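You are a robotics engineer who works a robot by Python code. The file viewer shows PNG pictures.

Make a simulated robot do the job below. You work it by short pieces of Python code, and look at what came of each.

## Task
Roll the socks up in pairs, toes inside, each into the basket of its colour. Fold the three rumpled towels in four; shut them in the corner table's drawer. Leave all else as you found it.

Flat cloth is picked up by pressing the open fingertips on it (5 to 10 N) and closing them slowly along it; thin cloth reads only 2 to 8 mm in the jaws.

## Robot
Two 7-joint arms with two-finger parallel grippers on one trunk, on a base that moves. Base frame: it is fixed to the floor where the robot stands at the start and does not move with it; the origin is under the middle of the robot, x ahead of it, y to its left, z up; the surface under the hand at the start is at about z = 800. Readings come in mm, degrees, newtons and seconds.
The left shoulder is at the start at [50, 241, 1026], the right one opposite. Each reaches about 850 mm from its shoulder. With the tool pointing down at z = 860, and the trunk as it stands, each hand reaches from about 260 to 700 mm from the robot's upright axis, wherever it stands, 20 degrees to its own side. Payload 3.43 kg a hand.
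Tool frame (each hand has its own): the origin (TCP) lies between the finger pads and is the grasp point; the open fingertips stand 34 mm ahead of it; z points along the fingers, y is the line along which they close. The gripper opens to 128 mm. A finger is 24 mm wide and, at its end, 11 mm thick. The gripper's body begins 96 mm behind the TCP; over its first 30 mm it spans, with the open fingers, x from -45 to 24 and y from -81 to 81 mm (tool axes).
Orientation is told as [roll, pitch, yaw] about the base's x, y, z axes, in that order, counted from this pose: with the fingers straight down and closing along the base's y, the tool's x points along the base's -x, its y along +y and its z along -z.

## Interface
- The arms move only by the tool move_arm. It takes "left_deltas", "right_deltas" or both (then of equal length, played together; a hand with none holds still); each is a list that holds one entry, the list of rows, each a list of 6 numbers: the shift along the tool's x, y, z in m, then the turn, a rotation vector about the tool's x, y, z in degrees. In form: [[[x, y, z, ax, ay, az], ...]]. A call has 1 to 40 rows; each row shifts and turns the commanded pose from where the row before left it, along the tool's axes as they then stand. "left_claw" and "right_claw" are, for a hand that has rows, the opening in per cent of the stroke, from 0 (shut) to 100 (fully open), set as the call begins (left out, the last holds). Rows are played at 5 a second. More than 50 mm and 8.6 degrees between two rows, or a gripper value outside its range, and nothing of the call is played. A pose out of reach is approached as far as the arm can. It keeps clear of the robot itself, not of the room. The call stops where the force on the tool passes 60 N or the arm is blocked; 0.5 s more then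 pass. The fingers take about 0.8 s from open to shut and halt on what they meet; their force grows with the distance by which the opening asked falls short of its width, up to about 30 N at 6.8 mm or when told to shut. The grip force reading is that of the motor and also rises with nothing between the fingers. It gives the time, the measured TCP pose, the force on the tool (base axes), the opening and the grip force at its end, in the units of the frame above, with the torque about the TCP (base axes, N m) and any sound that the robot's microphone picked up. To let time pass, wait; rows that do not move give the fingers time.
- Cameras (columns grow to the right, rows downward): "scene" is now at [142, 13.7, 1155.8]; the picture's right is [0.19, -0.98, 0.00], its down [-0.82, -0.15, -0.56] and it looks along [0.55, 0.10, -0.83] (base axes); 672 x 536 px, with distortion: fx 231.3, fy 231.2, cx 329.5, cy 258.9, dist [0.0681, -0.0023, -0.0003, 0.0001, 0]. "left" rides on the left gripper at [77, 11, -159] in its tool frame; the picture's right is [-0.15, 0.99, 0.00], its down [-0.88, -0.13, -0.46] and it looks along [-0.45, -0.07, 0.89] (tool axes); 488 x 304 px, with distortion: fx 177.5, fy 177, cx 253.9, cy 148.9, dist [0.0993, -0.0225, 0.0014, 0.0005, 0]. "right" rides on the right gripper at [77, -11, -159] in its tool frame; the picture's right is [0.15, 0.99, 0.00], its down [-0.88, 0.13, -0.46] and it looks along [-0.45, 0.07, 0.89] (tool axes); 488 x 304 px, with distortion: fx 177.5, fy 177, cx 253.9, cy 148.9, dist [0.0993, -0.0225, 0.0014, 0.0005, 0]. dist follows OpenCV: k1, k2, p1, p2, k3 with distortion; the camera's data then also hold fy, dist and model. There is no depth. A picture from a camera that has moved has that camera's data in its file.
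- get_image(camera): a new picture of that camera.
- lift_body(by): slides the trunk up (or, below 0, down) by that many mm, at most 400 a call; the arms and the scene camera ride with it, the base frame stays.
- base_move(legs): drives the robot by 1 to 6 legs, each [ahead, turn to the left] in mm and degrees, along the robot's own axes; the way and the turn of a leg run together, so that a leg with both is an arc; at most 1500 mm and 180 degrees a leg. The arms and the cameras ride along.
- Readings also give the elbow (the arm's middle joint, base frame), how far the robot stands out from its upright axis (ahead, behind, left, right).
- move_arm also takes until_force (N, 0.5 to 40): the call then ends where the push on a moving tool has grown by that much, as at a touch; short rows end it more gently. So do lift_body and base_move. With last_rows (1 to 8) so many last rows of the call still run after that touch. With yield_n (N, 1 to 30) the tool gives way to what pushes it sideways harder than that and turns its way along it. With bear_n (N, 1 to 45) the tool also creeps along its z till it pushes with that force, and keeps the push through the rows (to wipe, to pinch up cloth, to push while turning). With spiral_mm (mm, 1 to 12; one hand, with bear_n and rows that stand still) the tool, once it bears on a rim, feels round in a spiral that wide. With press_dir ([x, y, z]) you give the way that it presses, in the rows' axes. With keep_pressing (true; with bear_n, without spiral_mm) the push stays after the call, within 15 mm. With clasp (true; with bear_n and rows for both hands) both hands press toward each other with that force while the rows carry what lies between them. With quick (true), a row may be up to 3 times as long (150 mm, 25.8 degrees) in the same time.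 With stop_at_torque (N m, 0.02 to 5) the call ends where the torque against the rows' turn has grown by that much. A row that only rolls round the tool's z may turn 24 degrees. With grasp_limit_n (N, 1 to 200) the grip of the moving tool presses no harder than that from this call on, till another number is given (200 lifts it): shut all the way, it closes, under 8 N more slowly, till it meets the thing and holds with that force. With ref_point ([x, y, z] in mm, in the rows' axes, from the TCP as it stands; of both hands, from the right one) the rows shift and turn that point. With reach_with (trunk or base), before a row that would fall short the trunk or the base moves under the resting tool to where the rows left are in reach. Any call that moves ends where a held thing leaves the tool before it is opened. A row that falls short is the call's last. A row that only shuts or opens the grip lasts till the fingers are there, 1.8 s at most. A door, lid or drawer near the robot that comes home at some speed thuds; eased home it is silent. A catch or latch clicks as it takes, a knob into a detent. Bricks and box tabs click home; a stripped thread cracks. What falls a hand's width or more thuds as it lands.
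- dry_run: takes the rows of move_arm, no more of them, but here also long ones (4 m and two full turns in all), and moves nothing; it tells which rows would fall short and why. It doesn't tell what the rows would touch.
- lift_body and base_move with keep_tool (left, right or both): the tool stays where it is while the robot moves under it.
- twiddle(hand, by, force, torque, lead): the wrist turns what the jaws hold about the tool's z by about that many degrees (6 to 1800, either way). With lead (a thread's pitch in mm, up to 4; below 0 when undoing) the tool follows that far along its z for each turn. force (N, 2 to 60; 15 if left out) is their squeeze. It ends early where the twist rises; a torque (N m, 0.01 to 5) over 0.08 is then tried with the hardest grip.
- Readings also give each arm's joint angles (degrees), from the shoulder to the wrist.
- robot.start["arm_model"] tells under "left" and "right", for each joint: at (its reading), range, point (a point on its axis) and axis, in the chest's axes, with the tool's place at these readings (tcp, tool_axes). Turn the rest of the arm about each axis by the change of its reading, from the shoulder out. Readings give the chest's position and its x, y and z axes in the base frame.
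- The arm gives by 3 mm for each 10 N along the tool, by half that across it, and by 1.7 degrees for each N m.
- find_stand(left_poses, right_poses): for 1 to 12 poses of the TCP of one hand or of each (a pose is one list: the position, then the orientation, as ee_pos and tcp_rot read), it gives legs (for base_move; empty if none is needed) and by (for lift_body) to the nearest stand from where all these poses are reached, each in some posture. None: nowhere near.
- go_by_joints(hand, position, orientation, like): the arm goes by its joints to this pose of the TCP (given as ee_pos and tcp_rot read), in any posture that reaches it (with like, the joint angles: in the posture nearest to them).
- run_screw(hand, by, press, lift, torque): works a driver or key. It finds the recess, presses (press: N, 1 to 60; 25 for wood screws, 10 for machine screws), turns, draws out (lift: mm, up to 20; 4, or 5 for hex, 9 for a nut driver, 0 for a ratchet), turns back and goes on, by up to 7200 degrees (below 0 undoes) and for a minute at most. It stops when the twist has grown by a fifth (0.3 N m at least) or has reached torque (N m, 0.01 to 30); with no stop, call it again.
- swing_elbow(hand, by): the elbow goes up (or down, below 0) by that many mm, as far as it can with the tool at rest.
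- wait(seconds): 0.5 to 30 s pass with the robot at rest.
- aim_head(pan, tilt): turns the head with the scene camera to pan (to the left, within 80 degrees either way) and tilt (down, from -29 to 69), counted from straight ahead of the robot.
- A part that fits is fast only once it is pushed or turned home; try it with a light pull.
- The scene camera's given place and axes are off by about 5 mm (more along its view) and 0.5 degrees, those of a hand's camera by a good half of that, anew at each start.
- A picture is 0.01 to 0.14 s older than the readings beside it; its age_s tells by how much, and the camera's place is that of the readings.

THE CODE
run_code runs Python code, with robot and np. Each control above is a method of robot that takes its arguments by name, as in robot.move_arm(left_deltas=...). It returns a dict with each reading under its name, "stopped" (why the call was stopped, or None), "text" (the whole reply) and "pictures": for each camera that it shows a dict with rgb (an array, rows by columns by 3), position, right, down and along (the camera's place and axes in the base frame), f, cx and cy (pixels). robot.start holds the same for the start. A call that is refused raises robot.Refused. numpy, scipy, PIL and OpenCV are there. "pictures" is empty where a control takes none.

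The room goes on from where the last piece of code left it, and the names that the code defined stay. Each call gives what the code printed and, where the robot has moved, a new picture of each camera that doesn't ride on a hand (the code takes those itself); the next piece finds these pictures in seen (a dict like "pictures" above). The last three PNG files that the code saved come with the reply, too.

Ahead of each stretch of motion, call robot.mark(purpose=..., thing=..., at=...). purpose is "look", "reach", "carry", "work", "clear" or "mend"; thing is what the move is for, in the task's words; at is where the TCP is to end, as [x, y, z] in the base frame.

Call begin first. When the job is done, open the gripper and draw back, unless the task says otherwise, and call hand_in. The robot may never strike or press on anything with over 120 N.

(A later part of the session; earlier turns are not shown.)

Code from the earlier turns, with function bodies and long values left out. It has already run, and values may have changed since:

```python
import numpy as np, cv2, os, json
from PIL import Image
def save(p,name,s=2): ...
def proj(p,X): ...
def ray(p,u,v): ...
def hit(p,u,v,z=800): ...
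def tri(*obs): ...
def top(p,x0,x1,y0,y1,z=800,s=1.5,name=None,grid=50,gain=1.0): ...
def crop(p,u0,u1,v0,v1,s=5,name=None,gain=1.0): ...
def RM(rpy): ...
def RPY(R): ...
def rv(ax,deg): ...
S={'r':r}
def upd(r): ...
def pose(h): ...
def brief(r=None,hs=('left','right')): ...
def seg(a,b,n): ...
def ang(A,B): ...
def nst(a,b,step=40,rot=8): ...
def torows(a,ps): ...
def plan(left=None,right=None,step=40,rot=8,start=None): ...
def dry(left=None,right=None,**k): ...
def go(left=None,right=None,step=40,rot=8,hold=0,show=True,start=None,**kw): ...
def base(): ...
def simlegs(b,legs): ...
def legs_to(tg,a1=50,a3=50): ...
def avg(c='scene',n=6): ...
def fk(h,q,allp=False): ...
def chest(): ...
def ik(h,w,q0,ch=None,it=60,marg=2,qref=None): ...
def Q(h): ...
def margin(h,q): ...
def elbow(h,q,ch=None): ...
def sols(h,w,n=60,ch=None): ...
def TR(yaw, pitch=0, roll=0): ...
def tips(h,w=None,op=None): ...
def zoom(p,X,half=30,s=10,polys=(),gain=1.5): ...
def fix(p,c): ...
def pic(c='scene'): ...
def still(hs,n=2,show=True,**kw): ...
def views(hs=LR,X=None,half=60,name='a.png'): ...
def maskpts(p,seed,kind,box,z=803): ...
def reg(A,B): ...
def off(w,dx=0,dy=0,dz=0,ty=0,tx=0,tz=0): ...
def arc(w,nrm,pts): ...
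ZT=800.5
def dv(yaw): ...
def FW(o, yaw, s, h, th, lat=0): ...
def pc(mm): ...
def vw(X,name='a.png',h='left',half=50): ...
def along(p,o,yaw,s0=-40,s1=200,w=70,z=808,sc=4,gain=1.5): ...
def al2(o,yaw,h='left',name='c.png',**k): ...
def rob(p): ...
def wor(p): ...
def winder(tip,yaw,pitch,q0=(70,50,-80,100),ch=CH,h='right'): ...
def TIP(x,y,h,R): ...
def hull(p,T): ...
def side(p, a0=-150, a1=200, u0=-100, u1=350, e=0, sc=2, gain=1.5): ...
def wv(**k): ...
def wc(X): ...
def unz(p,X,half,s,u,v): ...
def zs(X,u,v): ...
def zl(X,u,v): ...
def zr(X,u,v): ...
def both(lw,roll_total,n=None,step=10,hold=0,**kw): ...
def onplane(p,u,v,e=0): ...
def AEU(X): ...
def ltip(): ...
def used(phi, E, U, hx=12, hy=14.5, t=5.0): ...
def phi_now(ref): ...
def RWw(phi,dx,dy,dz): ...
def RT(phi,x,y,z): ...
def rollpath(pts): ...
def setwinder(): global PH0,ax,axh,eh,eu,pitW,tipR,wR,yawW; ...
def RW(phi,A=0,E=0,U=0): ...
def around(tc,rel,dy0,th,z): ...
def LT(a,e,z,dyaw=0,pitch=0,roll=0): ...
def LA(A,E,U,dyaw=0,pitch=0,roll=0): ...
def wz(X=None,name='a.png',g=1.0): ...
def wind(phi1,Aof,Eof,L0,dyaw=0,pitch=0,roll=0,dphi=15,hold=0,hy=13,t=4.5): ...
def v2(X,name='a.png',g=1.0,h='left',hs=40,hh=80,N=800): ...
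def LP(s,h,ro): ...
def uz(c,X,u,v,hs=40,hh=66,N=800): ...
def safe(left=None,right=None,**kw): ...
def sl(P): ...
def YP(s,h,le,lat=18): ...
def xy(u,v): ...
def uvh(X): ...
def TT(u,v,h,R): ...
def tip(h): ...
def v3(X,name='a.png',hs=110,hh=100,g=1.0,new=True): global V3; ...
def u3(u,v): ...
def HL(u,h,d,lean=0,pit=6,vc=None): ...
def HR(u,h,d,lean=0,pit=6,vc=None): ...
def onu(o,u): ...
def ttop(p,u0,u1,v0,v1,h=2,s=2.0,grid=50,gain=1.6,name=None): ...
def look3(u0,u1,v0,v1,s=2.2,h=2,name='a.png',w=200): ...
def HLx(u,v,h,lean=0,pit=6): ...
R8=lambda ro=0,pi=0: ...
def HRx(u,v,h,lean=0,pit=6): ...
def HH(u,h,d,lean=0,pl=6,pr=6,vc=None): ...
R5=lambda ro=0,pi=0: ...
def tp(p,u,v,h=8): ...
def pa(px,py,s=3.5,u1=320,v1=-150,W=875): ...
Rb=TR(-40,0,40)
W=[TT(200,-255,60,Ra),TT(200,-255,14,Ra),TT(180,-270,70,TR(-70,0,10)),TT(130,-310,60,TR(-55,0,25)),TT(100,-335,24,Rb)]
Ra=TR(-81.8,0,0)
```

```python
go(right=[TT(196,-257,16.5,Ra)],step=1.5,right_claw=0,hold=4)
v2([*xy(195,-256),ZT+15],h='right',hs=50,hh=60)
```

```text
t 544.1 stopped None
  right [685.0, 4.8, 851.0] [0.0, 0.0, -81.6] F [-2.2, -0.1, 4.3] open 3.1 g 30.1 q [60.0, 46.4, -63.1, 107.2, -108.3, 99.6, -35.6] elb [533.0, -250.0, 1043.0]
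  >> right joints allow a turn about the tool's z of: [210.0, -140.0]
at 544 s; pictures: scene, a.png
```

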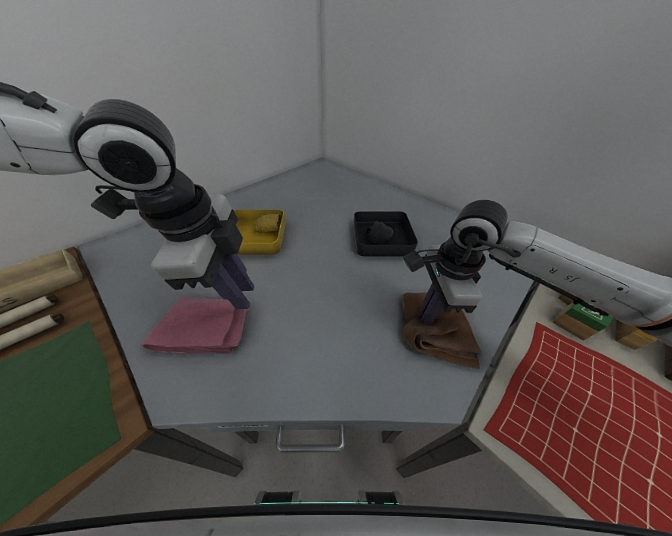

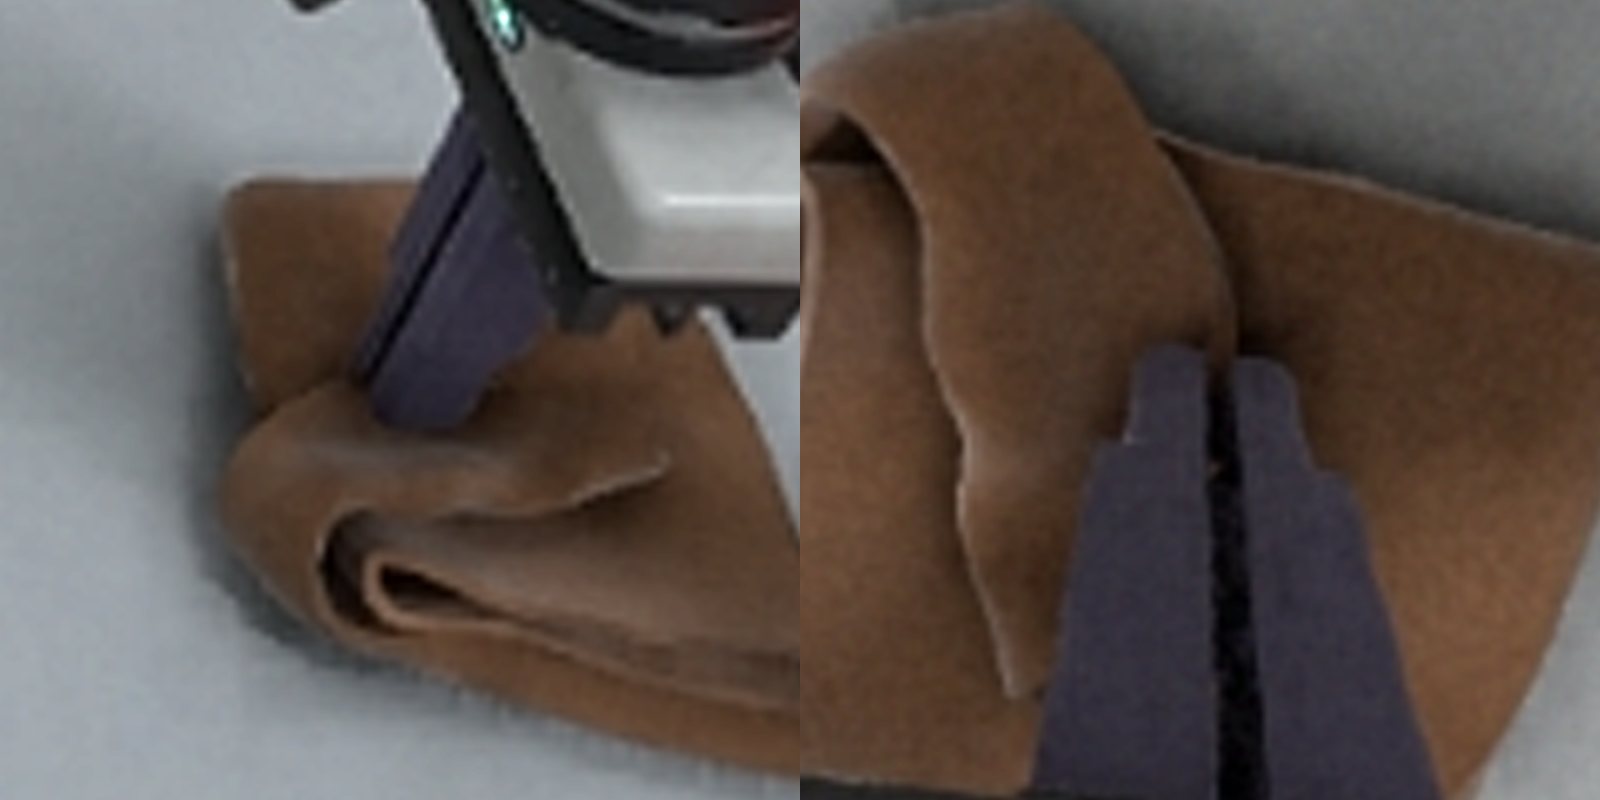

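```python
robot.mark(purpose='mend',thing='brown towel',at=list(TT(115,-330,26,TR(-45,0,35))[0].round()))
safe(right=[TT(190,-262,45,TR(-78,0,3)),TT(165,-285,66,TR(-68,0,12))],step=20)
for cc in('scene','right'): S[cc]=avg(cc,3)
a=ttop(S['scene'],50,320,-400,-150,15,3.5); b=ttop(S['right'],50,320,-400,-150,15,3.5,gain=1.5)
Image.fromarray(np.hstack([a,b])).save('a.png')
```

```text
t 545.6 stopped None
  right [652.5, -28.6, 898.9] [11.8, 0.2, -68.2] F [-0.2, 1.6, 0.2] open 2.8 g 30.2 q [58.4, 62.5, -57.8, 127.4, -107.6, 92.9, -44.5] elb [481.0, -314.0, 1075.0]
  >> right joints allow a turn about the tool's z of: [220.0, -130.0]
at 546 s; pictures: scene, a.png
```

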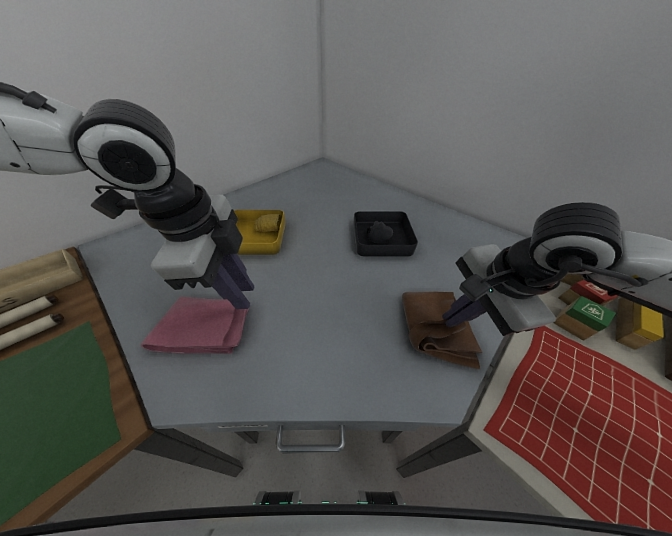

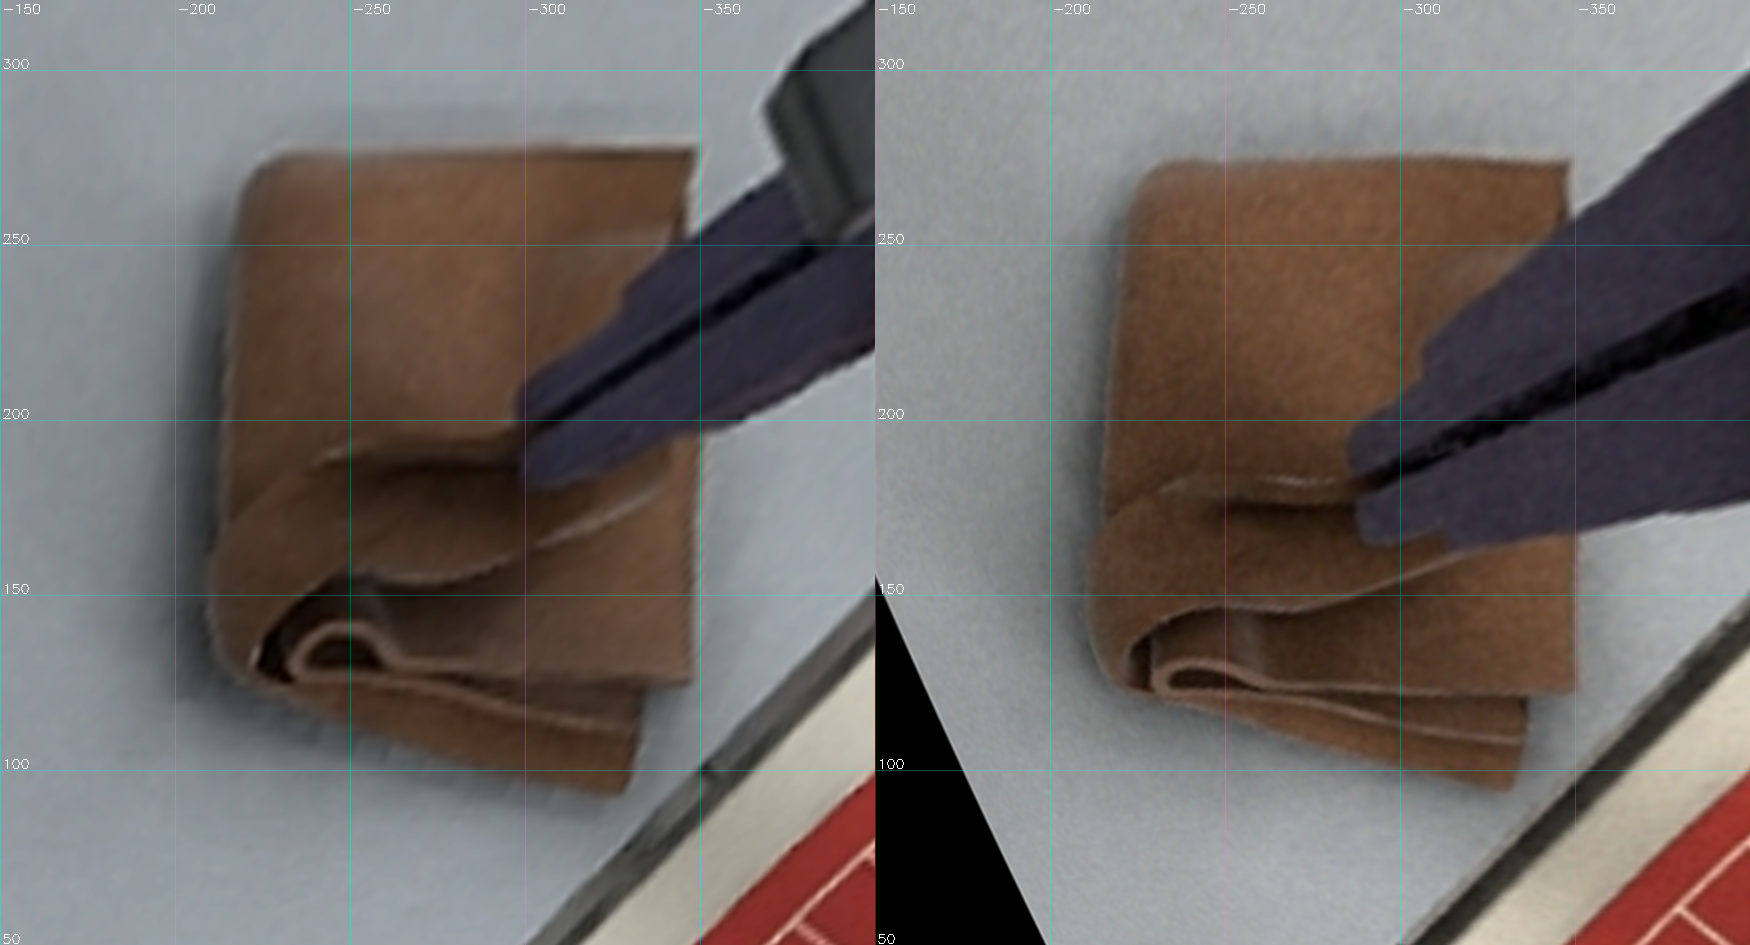

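```python
Rb=TR(-48,0,40)
safe(right=[TT(135,-307,52,TR(-57,0,27)),TT(117,-319,27,Rb)],step=20)
for cc in('scene','right'): S[cc]=avg(cc,3)
a=ttop(S['scene'],50,320,-400,-150,15,3.5); b=ttop(S['right'],50,320,-400,-150,15,3.5,gain=1.5)
Image.fromarray(np.hstack([a,b])).save('a.png')
```

```text
t 547.4 stopped None
  right [600.3, -82.2, 852.7] [40.0, -0.1, -48.0] F [-1.3, 2.1, 2.1] open 2.8 g 29.9 q [35.7, 103.2, -72.7, 140.2, -133.9, 20.9, -61.1] elb [322.0, -376.0, 1194.0]
  >> right joints allow a turn about the tool's z of: [250.0, -140.0]
at 547 s; pictures: scene, a.png
```

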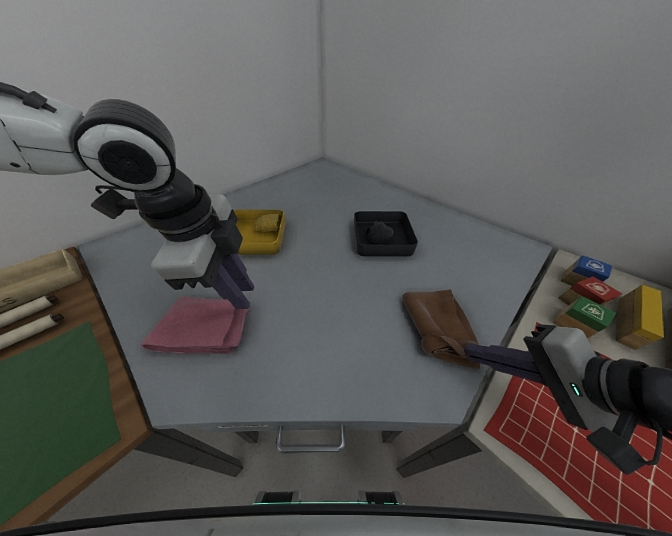

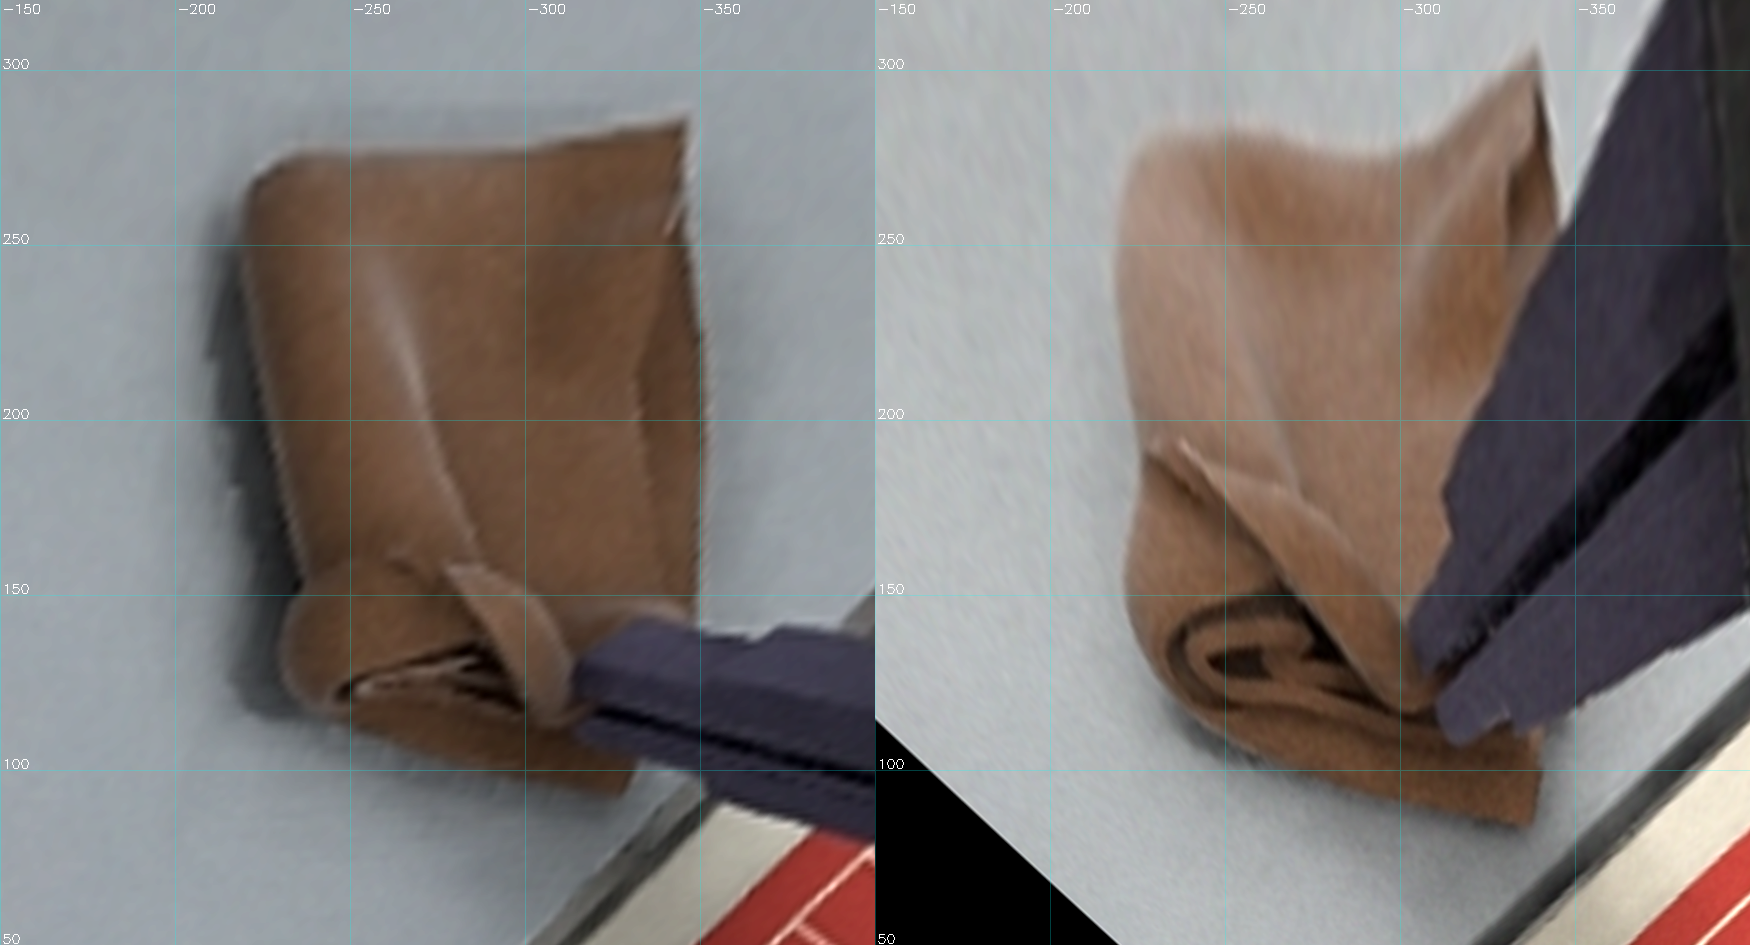

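```python
v2([*xy(140,-280),ZT+25],h='right',hs=40,hh=70)
print(uvh(S['right']['position']),uvh(S['scene']['position']))
```

```text
[ -36.2 -329.4  166.7] [-89.9 -35.5 493.2]
at 547 s; pictures: a.png
```

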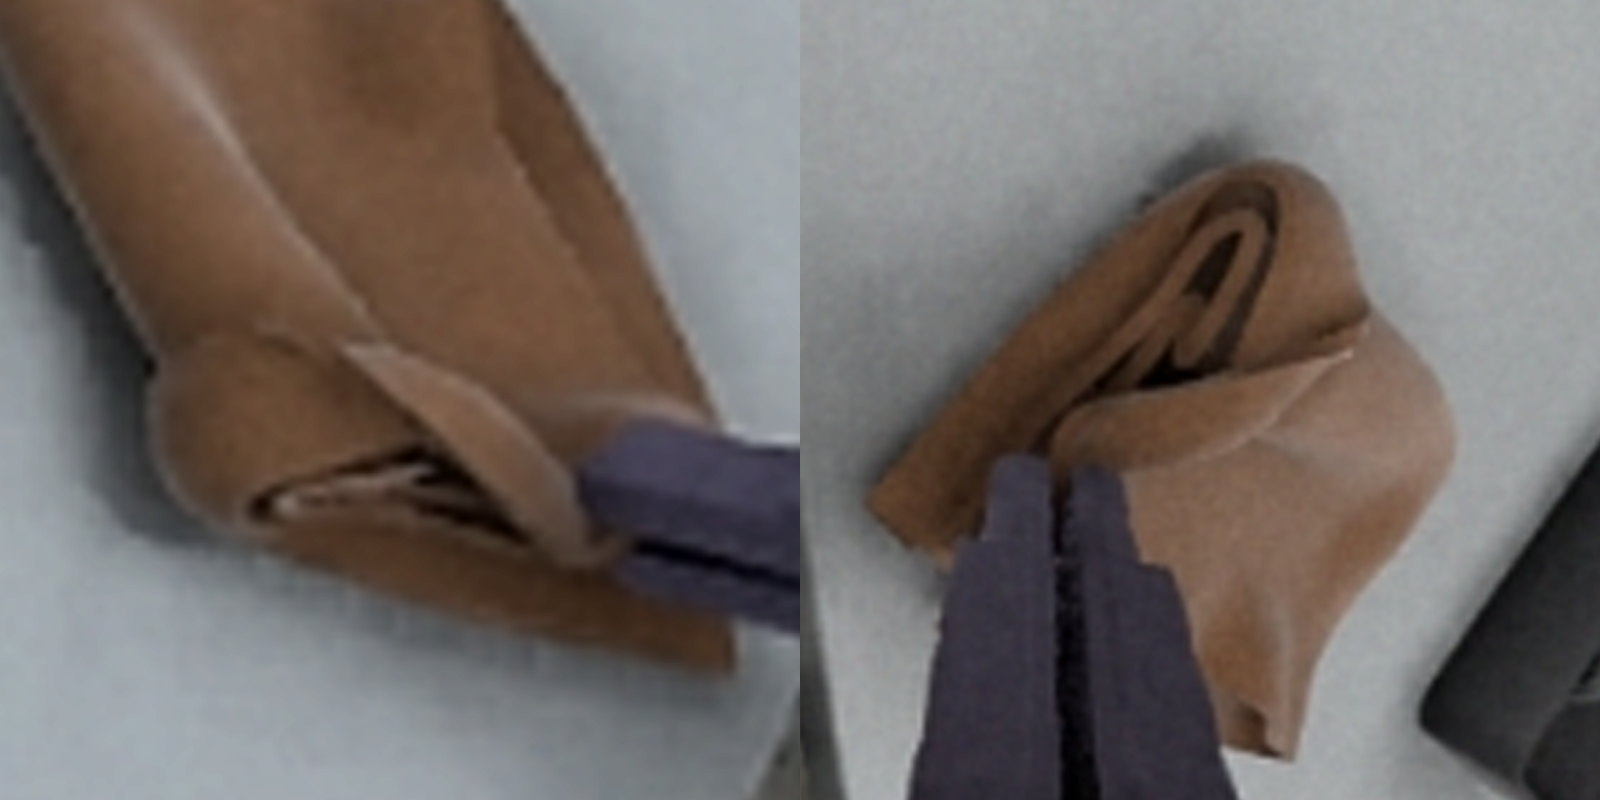

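```python
robot.mark(purpose='mend',thing='brown towel',at=list(TT(92,-265,78,TR(-65,0,35))[0].round()))
safe(right=[TT(106,-290,50,TR(-56,0,38)),TT(90,-265,78,TR(-65,0,35))],step=20)
v2([*xy(140,-270),ZT+40],h='right',hs=50,hh=80)
```

```text
NOT MOVED: right hand would fall short: row 1, 2 (row 1: joint 4 at its end (1 is at the shoulder); short by 28.0 mm and 5.0 degrees; the last pose is in reach with the trunk moved by -250.0 mm; with reach_with the robot looks for a place from which the rows are in reach)
at 547 s; pictures: scene, a.png
```

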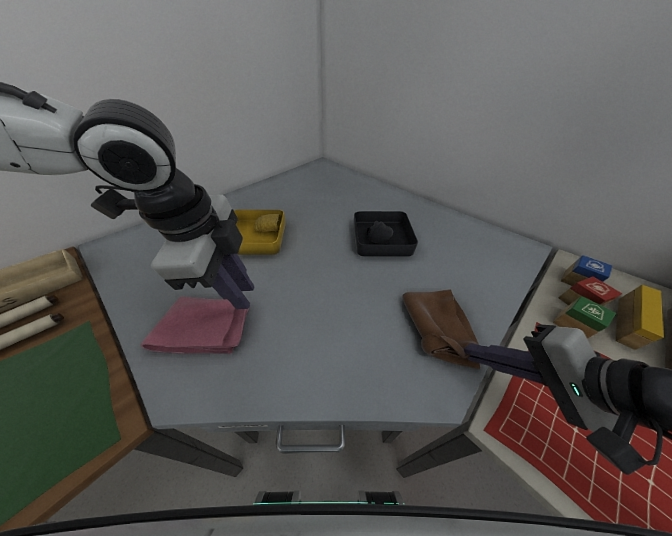

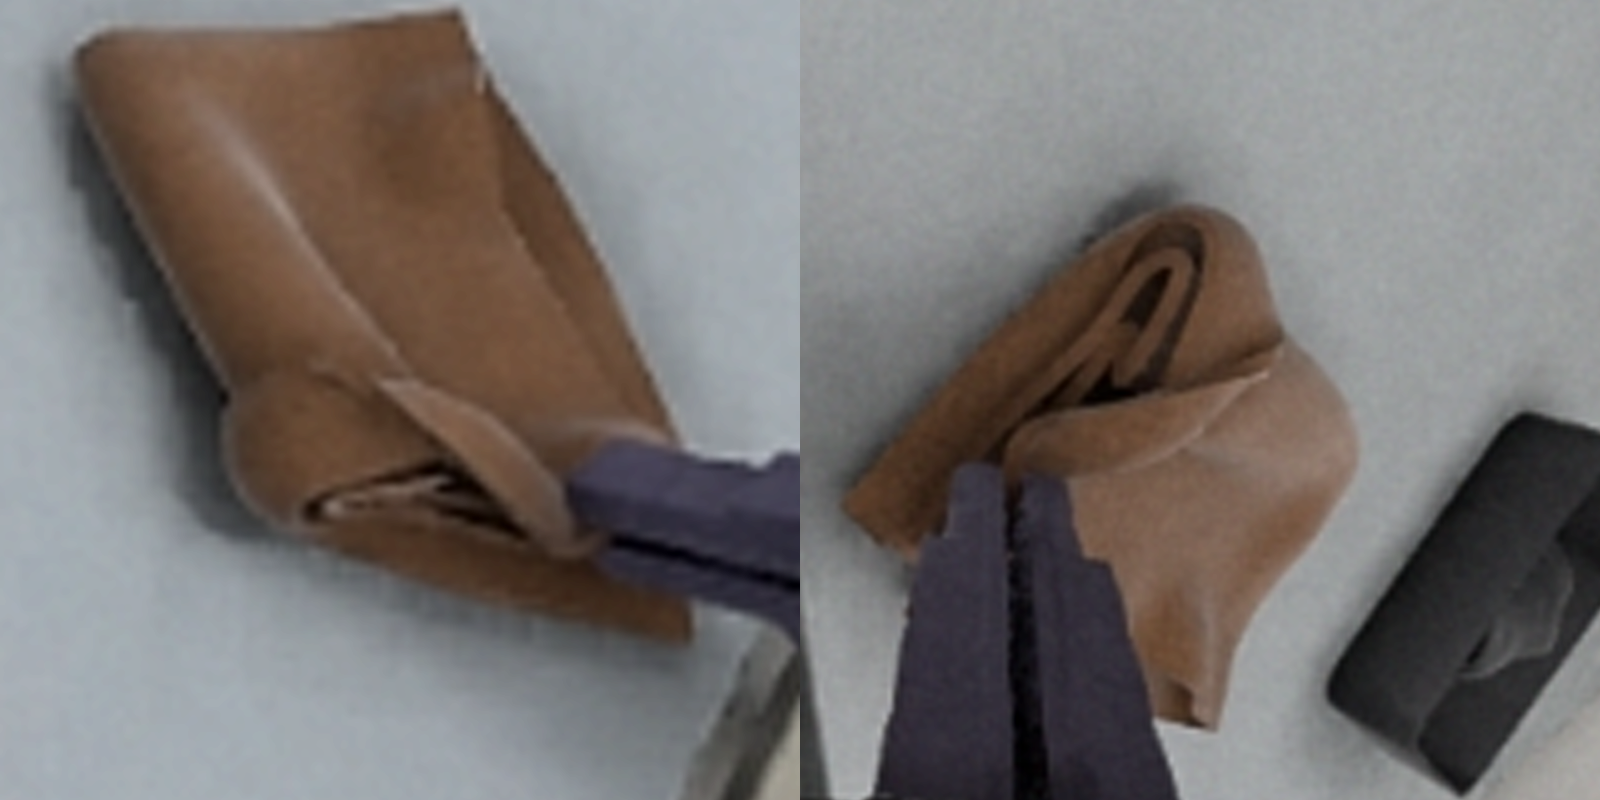

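```python
robot.mark(purpose='mend',thing='brown towel',at=list(TT(92,-262,82,TR(-45,0,0))[0].round()))
safe(right=[TT(110,-295,52,TR(-45,0,16)),TT(92,-262,82,TR(-45,0,0))],step=20)
v2([*xy(140,-270),ZT+40],h='right',hs=50,hh=90)
```

```text
t 549.3 stopped None
  right [583.8, -14.1, 916.8] [0.1, -0.1, -44.9] F [-0.2, -0.5, -0.2] open 2.8 g 29.9 q [60.1, 56.0, -55.5, 131.8, -96.7, 107.3, -57.0] elb [505.0, -291.0, 1066.0]
  >> right joints allow a turn about the tool's z of: [230.0, -110.0]
at 549 s; pictures: scene, a.png
```

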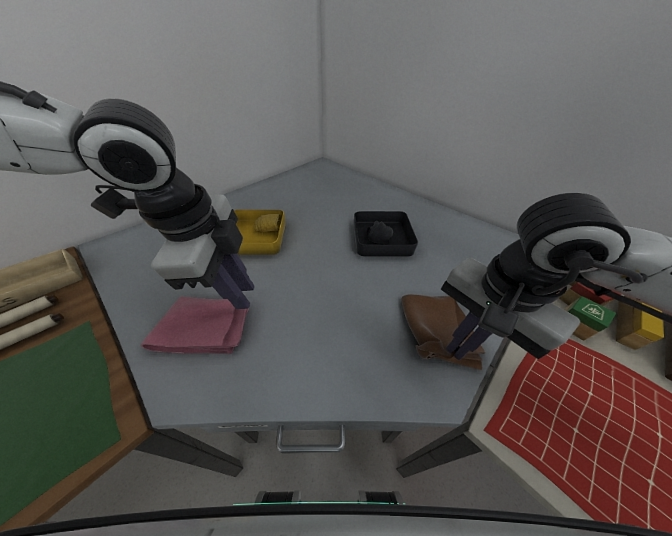

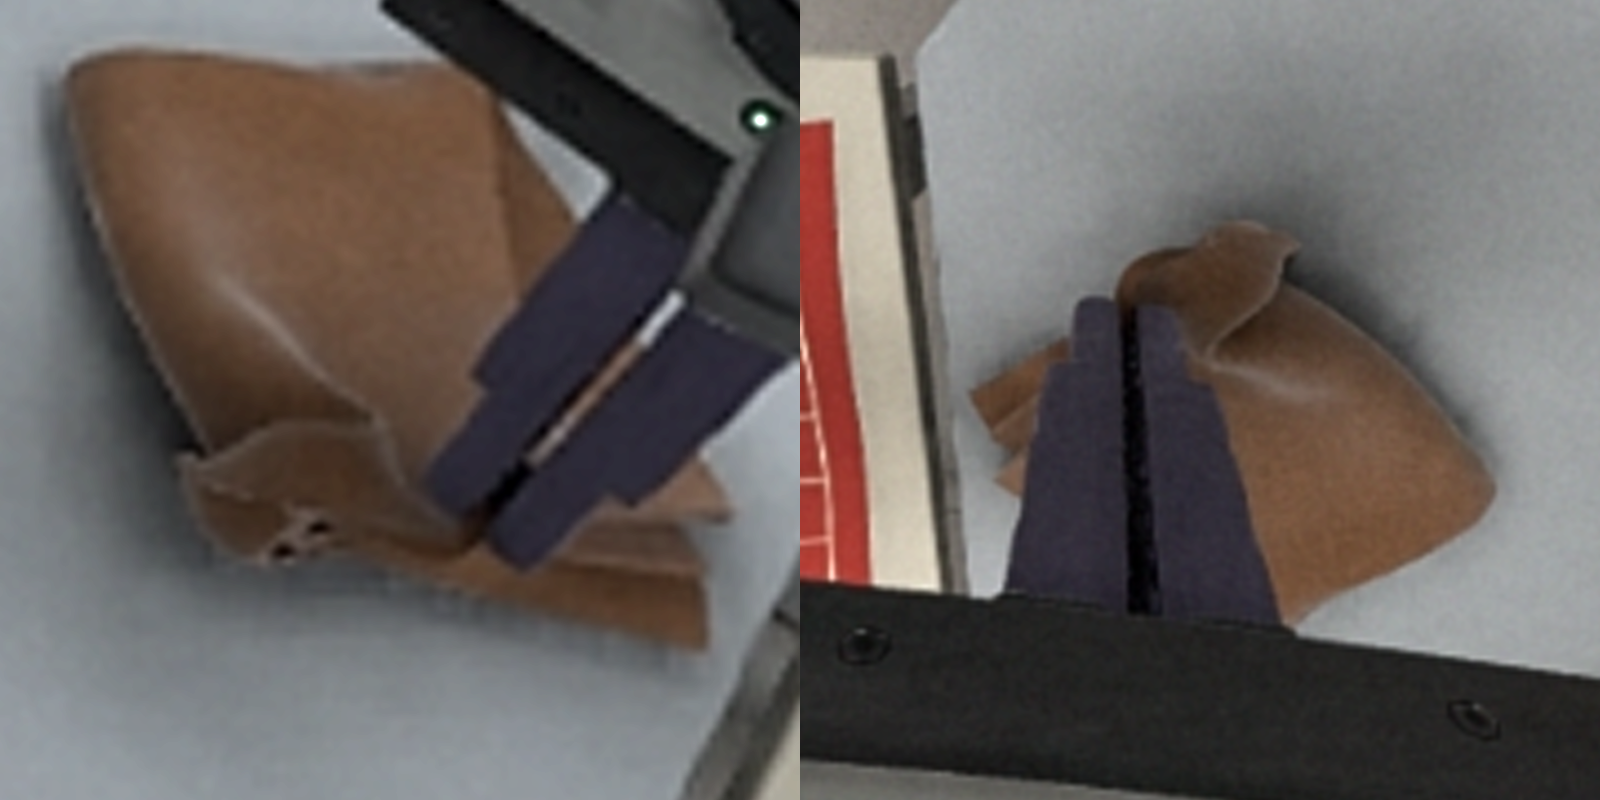

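```python
robot.mark(purpose='mend',thing='brown towel',at=list(TT(92,-222,105,TR(-30,0,0))[0].round()))
safe(right=[TT(92,-222,105,TR(-30,0,0))],step=20)
v2([*xy(140,-260),ZT+45],h='right',hs=55,hh=90)
```

```text
t 550.3 stopped None
  right [577.2, 25.1, 939.4] [0.3, 0.1, -29.9] F [0.6, -0.7, -0.2] open 2.8 g 29.4 q [74.6, 50.4, -67.0, 130.8, -90.4, 104.3, -63.4] elb [540.0, -265.0, 1100.0]
  >> right joints allow a turn about the tool's z of: [230.0, -100.0]
at 550 s; pictures: scene, a.png
```

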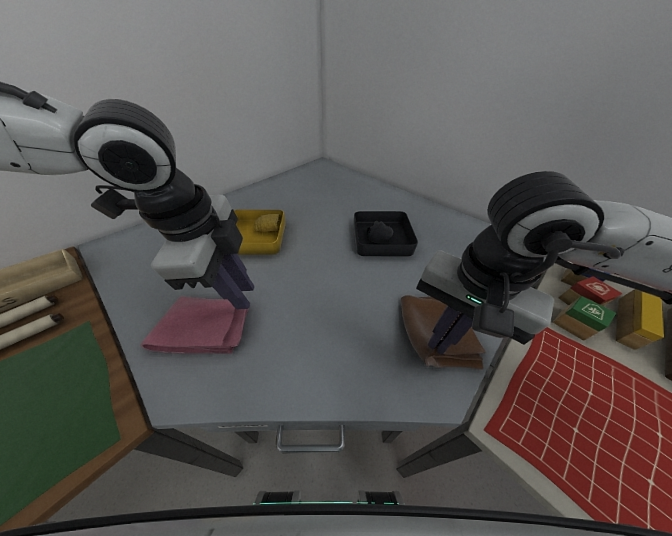

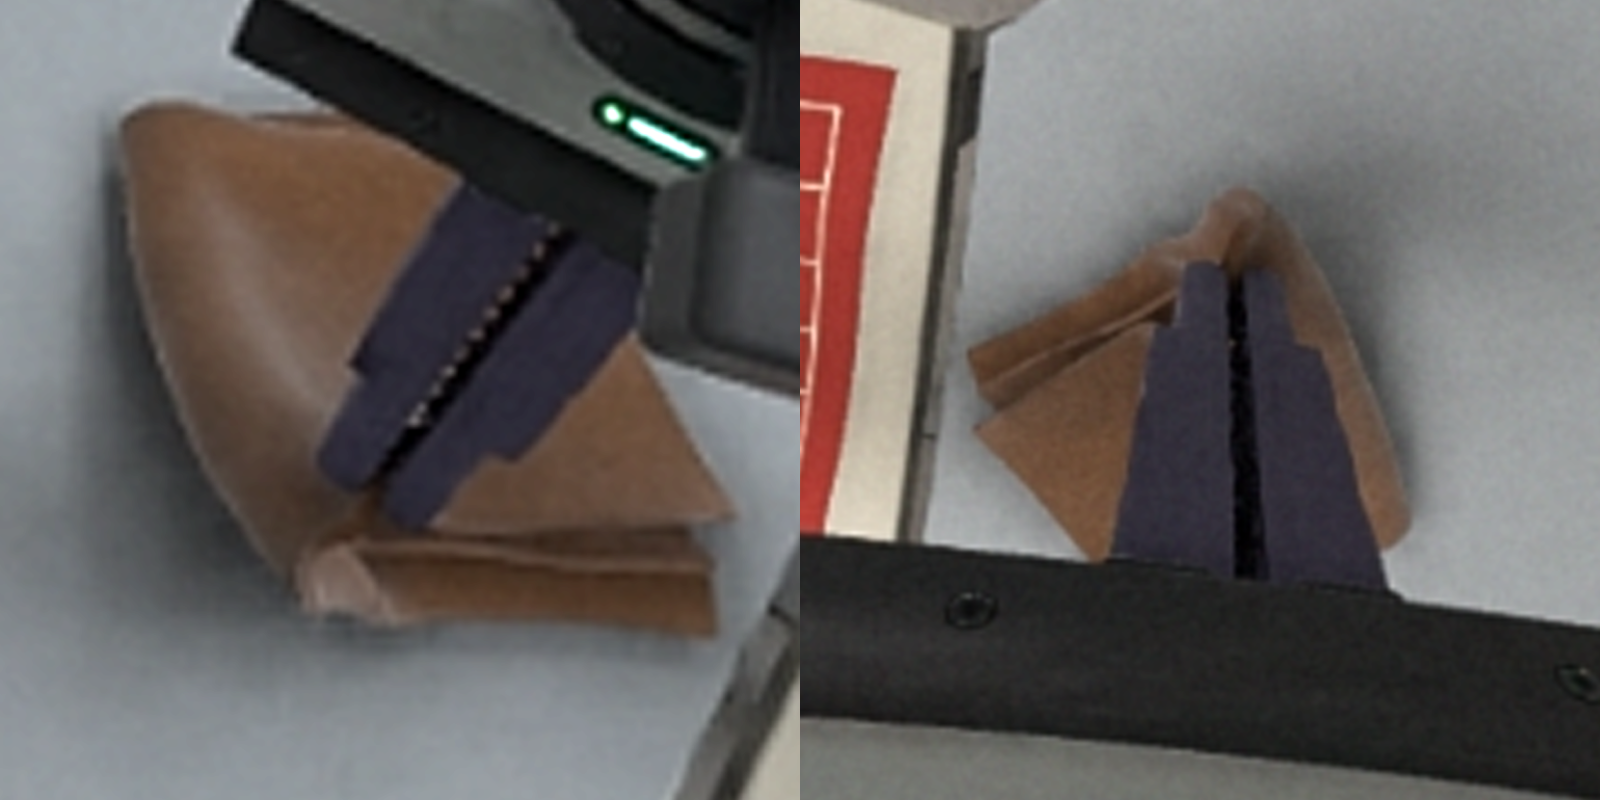

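```python
v3([*xy(120,-255),ZT+45],hs=45,hh=50)
```

```text
at 550 s; pictures: a.png
```

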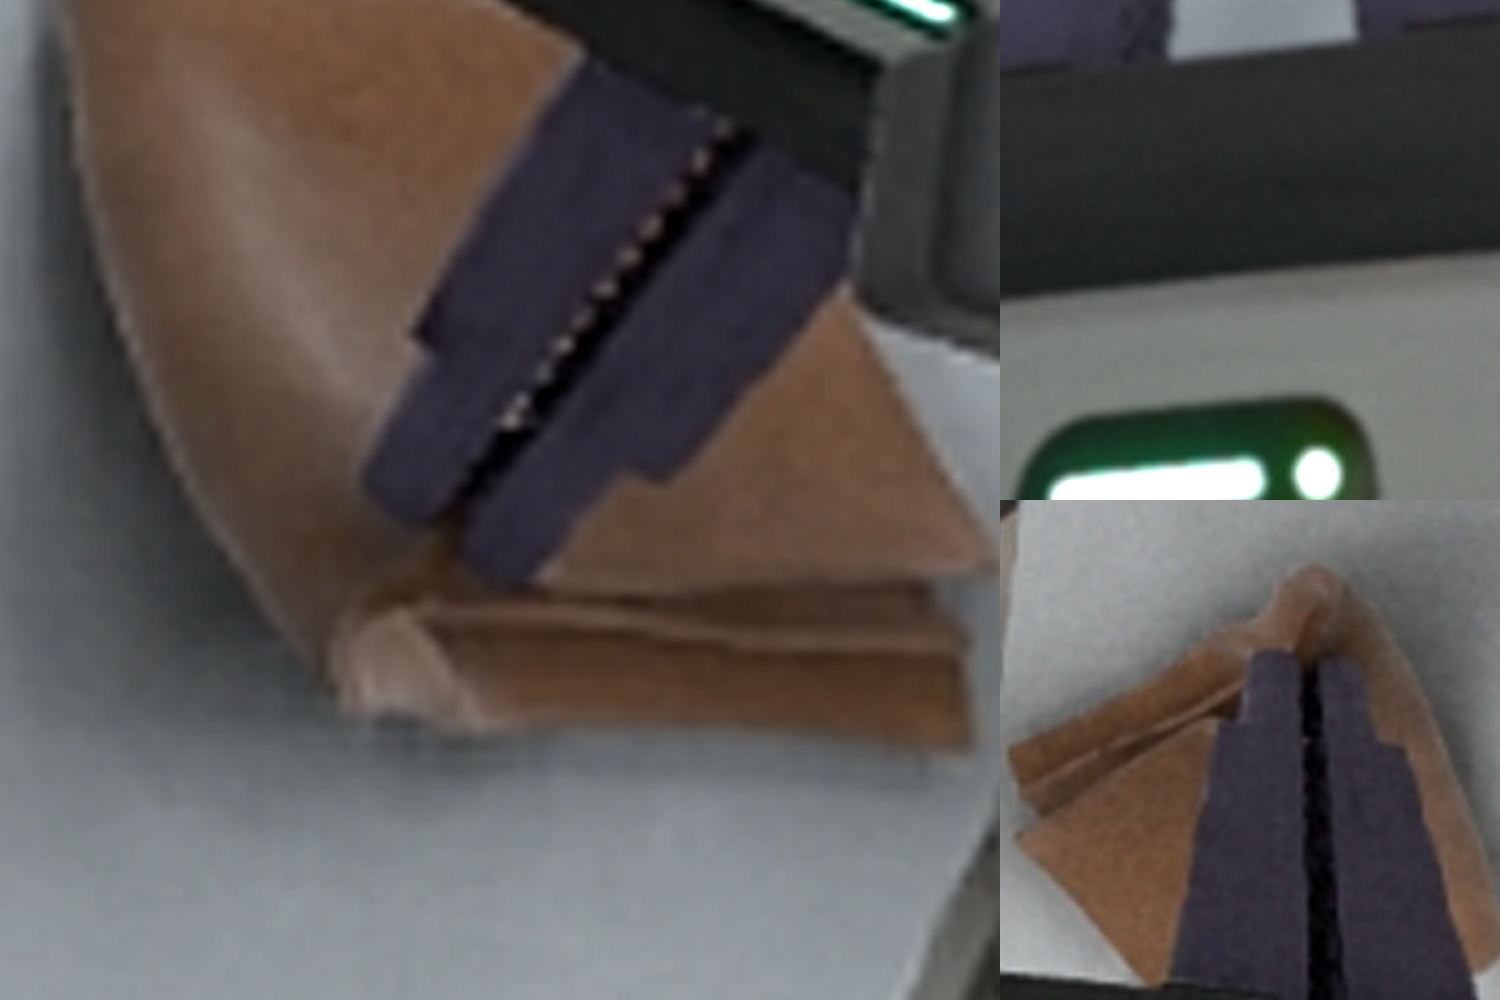

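```python
robot.mark(purpose='mend',thing='brown towel',at=list(TT(108,-320,27,TR(-45,0,35))[0].round()))
safe(right=[TT(88,-262,90,TR(-35,0,0)),TT(96,-298,58,TR(-40,0,15))],step=20)
v2([*xy(150,-270),ZT+30],h='right',hs=50,hh=80)
```

```text
t 552.2 stopped None
  right [586.9, -56.1, 891.7] [14.6, -0.4, -39.9] F [-0.3, 0.9, 1.0] open 2.8 g 30.5 q [64.3, 82.7, -70.4, 139.7, -100.7, 74.5, -74.7] elb [402.0, -364.0, 1130.0]
  >> right joints allow a turn about the tool's z of: [240.0, -90.0]
at 552 s; pictures: scene, a.png
```

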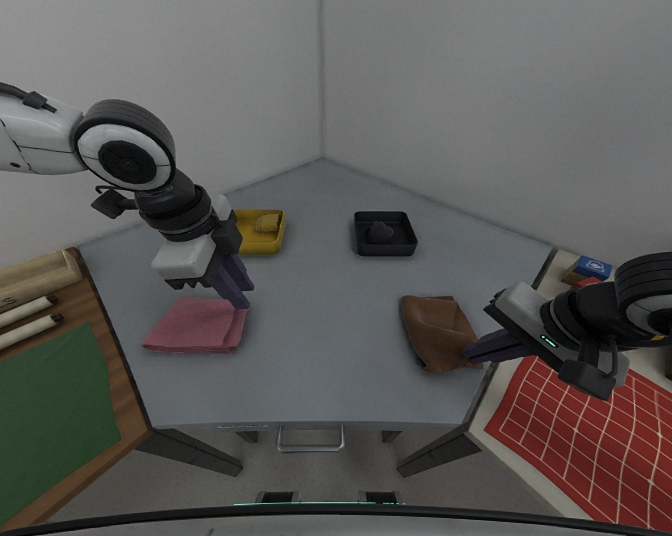

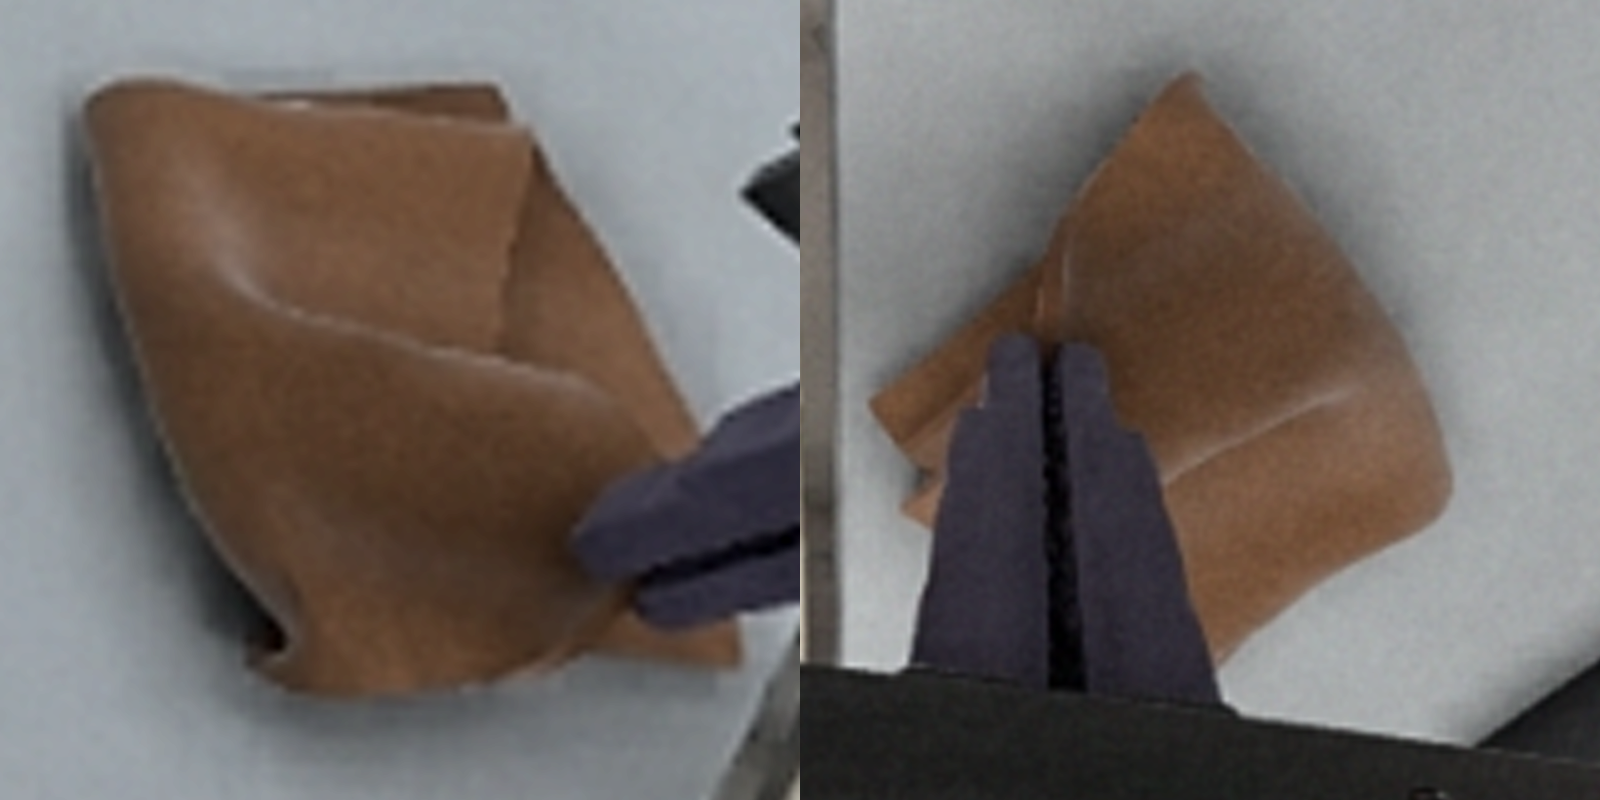

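```python
Rb=TR(-35,0,35)
safe(right=[TT(101,-322,25,Rb)],step=20)
for cc in('scene','right'): S[cc]=avg(cc,3)
a=ttop(S['scene'],50,320,-400,-150,15,3.5); b=ttop(S['right'],50,320,-400,-150,15,3.5,gain=1.5)
Image.fromarray(np.hstack([a,b])).save('a.png')
```

```text
t 553.4 stopped None
  right [589.8, -88.5, 852.5] [35.1, 0.6, -35.2] F [-2.2, 1.4, 1.3] open 2.8 g 30.6 q [52.9, 102.5, -82.6, 135.5, -94.6, 30.3, -107.3] elb [311.0, -379.0, 1180.0]
  >> right joints allow a turn about the tool's z of: [280.0, -60.0]
at 553 s; pictures: scene, a.png
```

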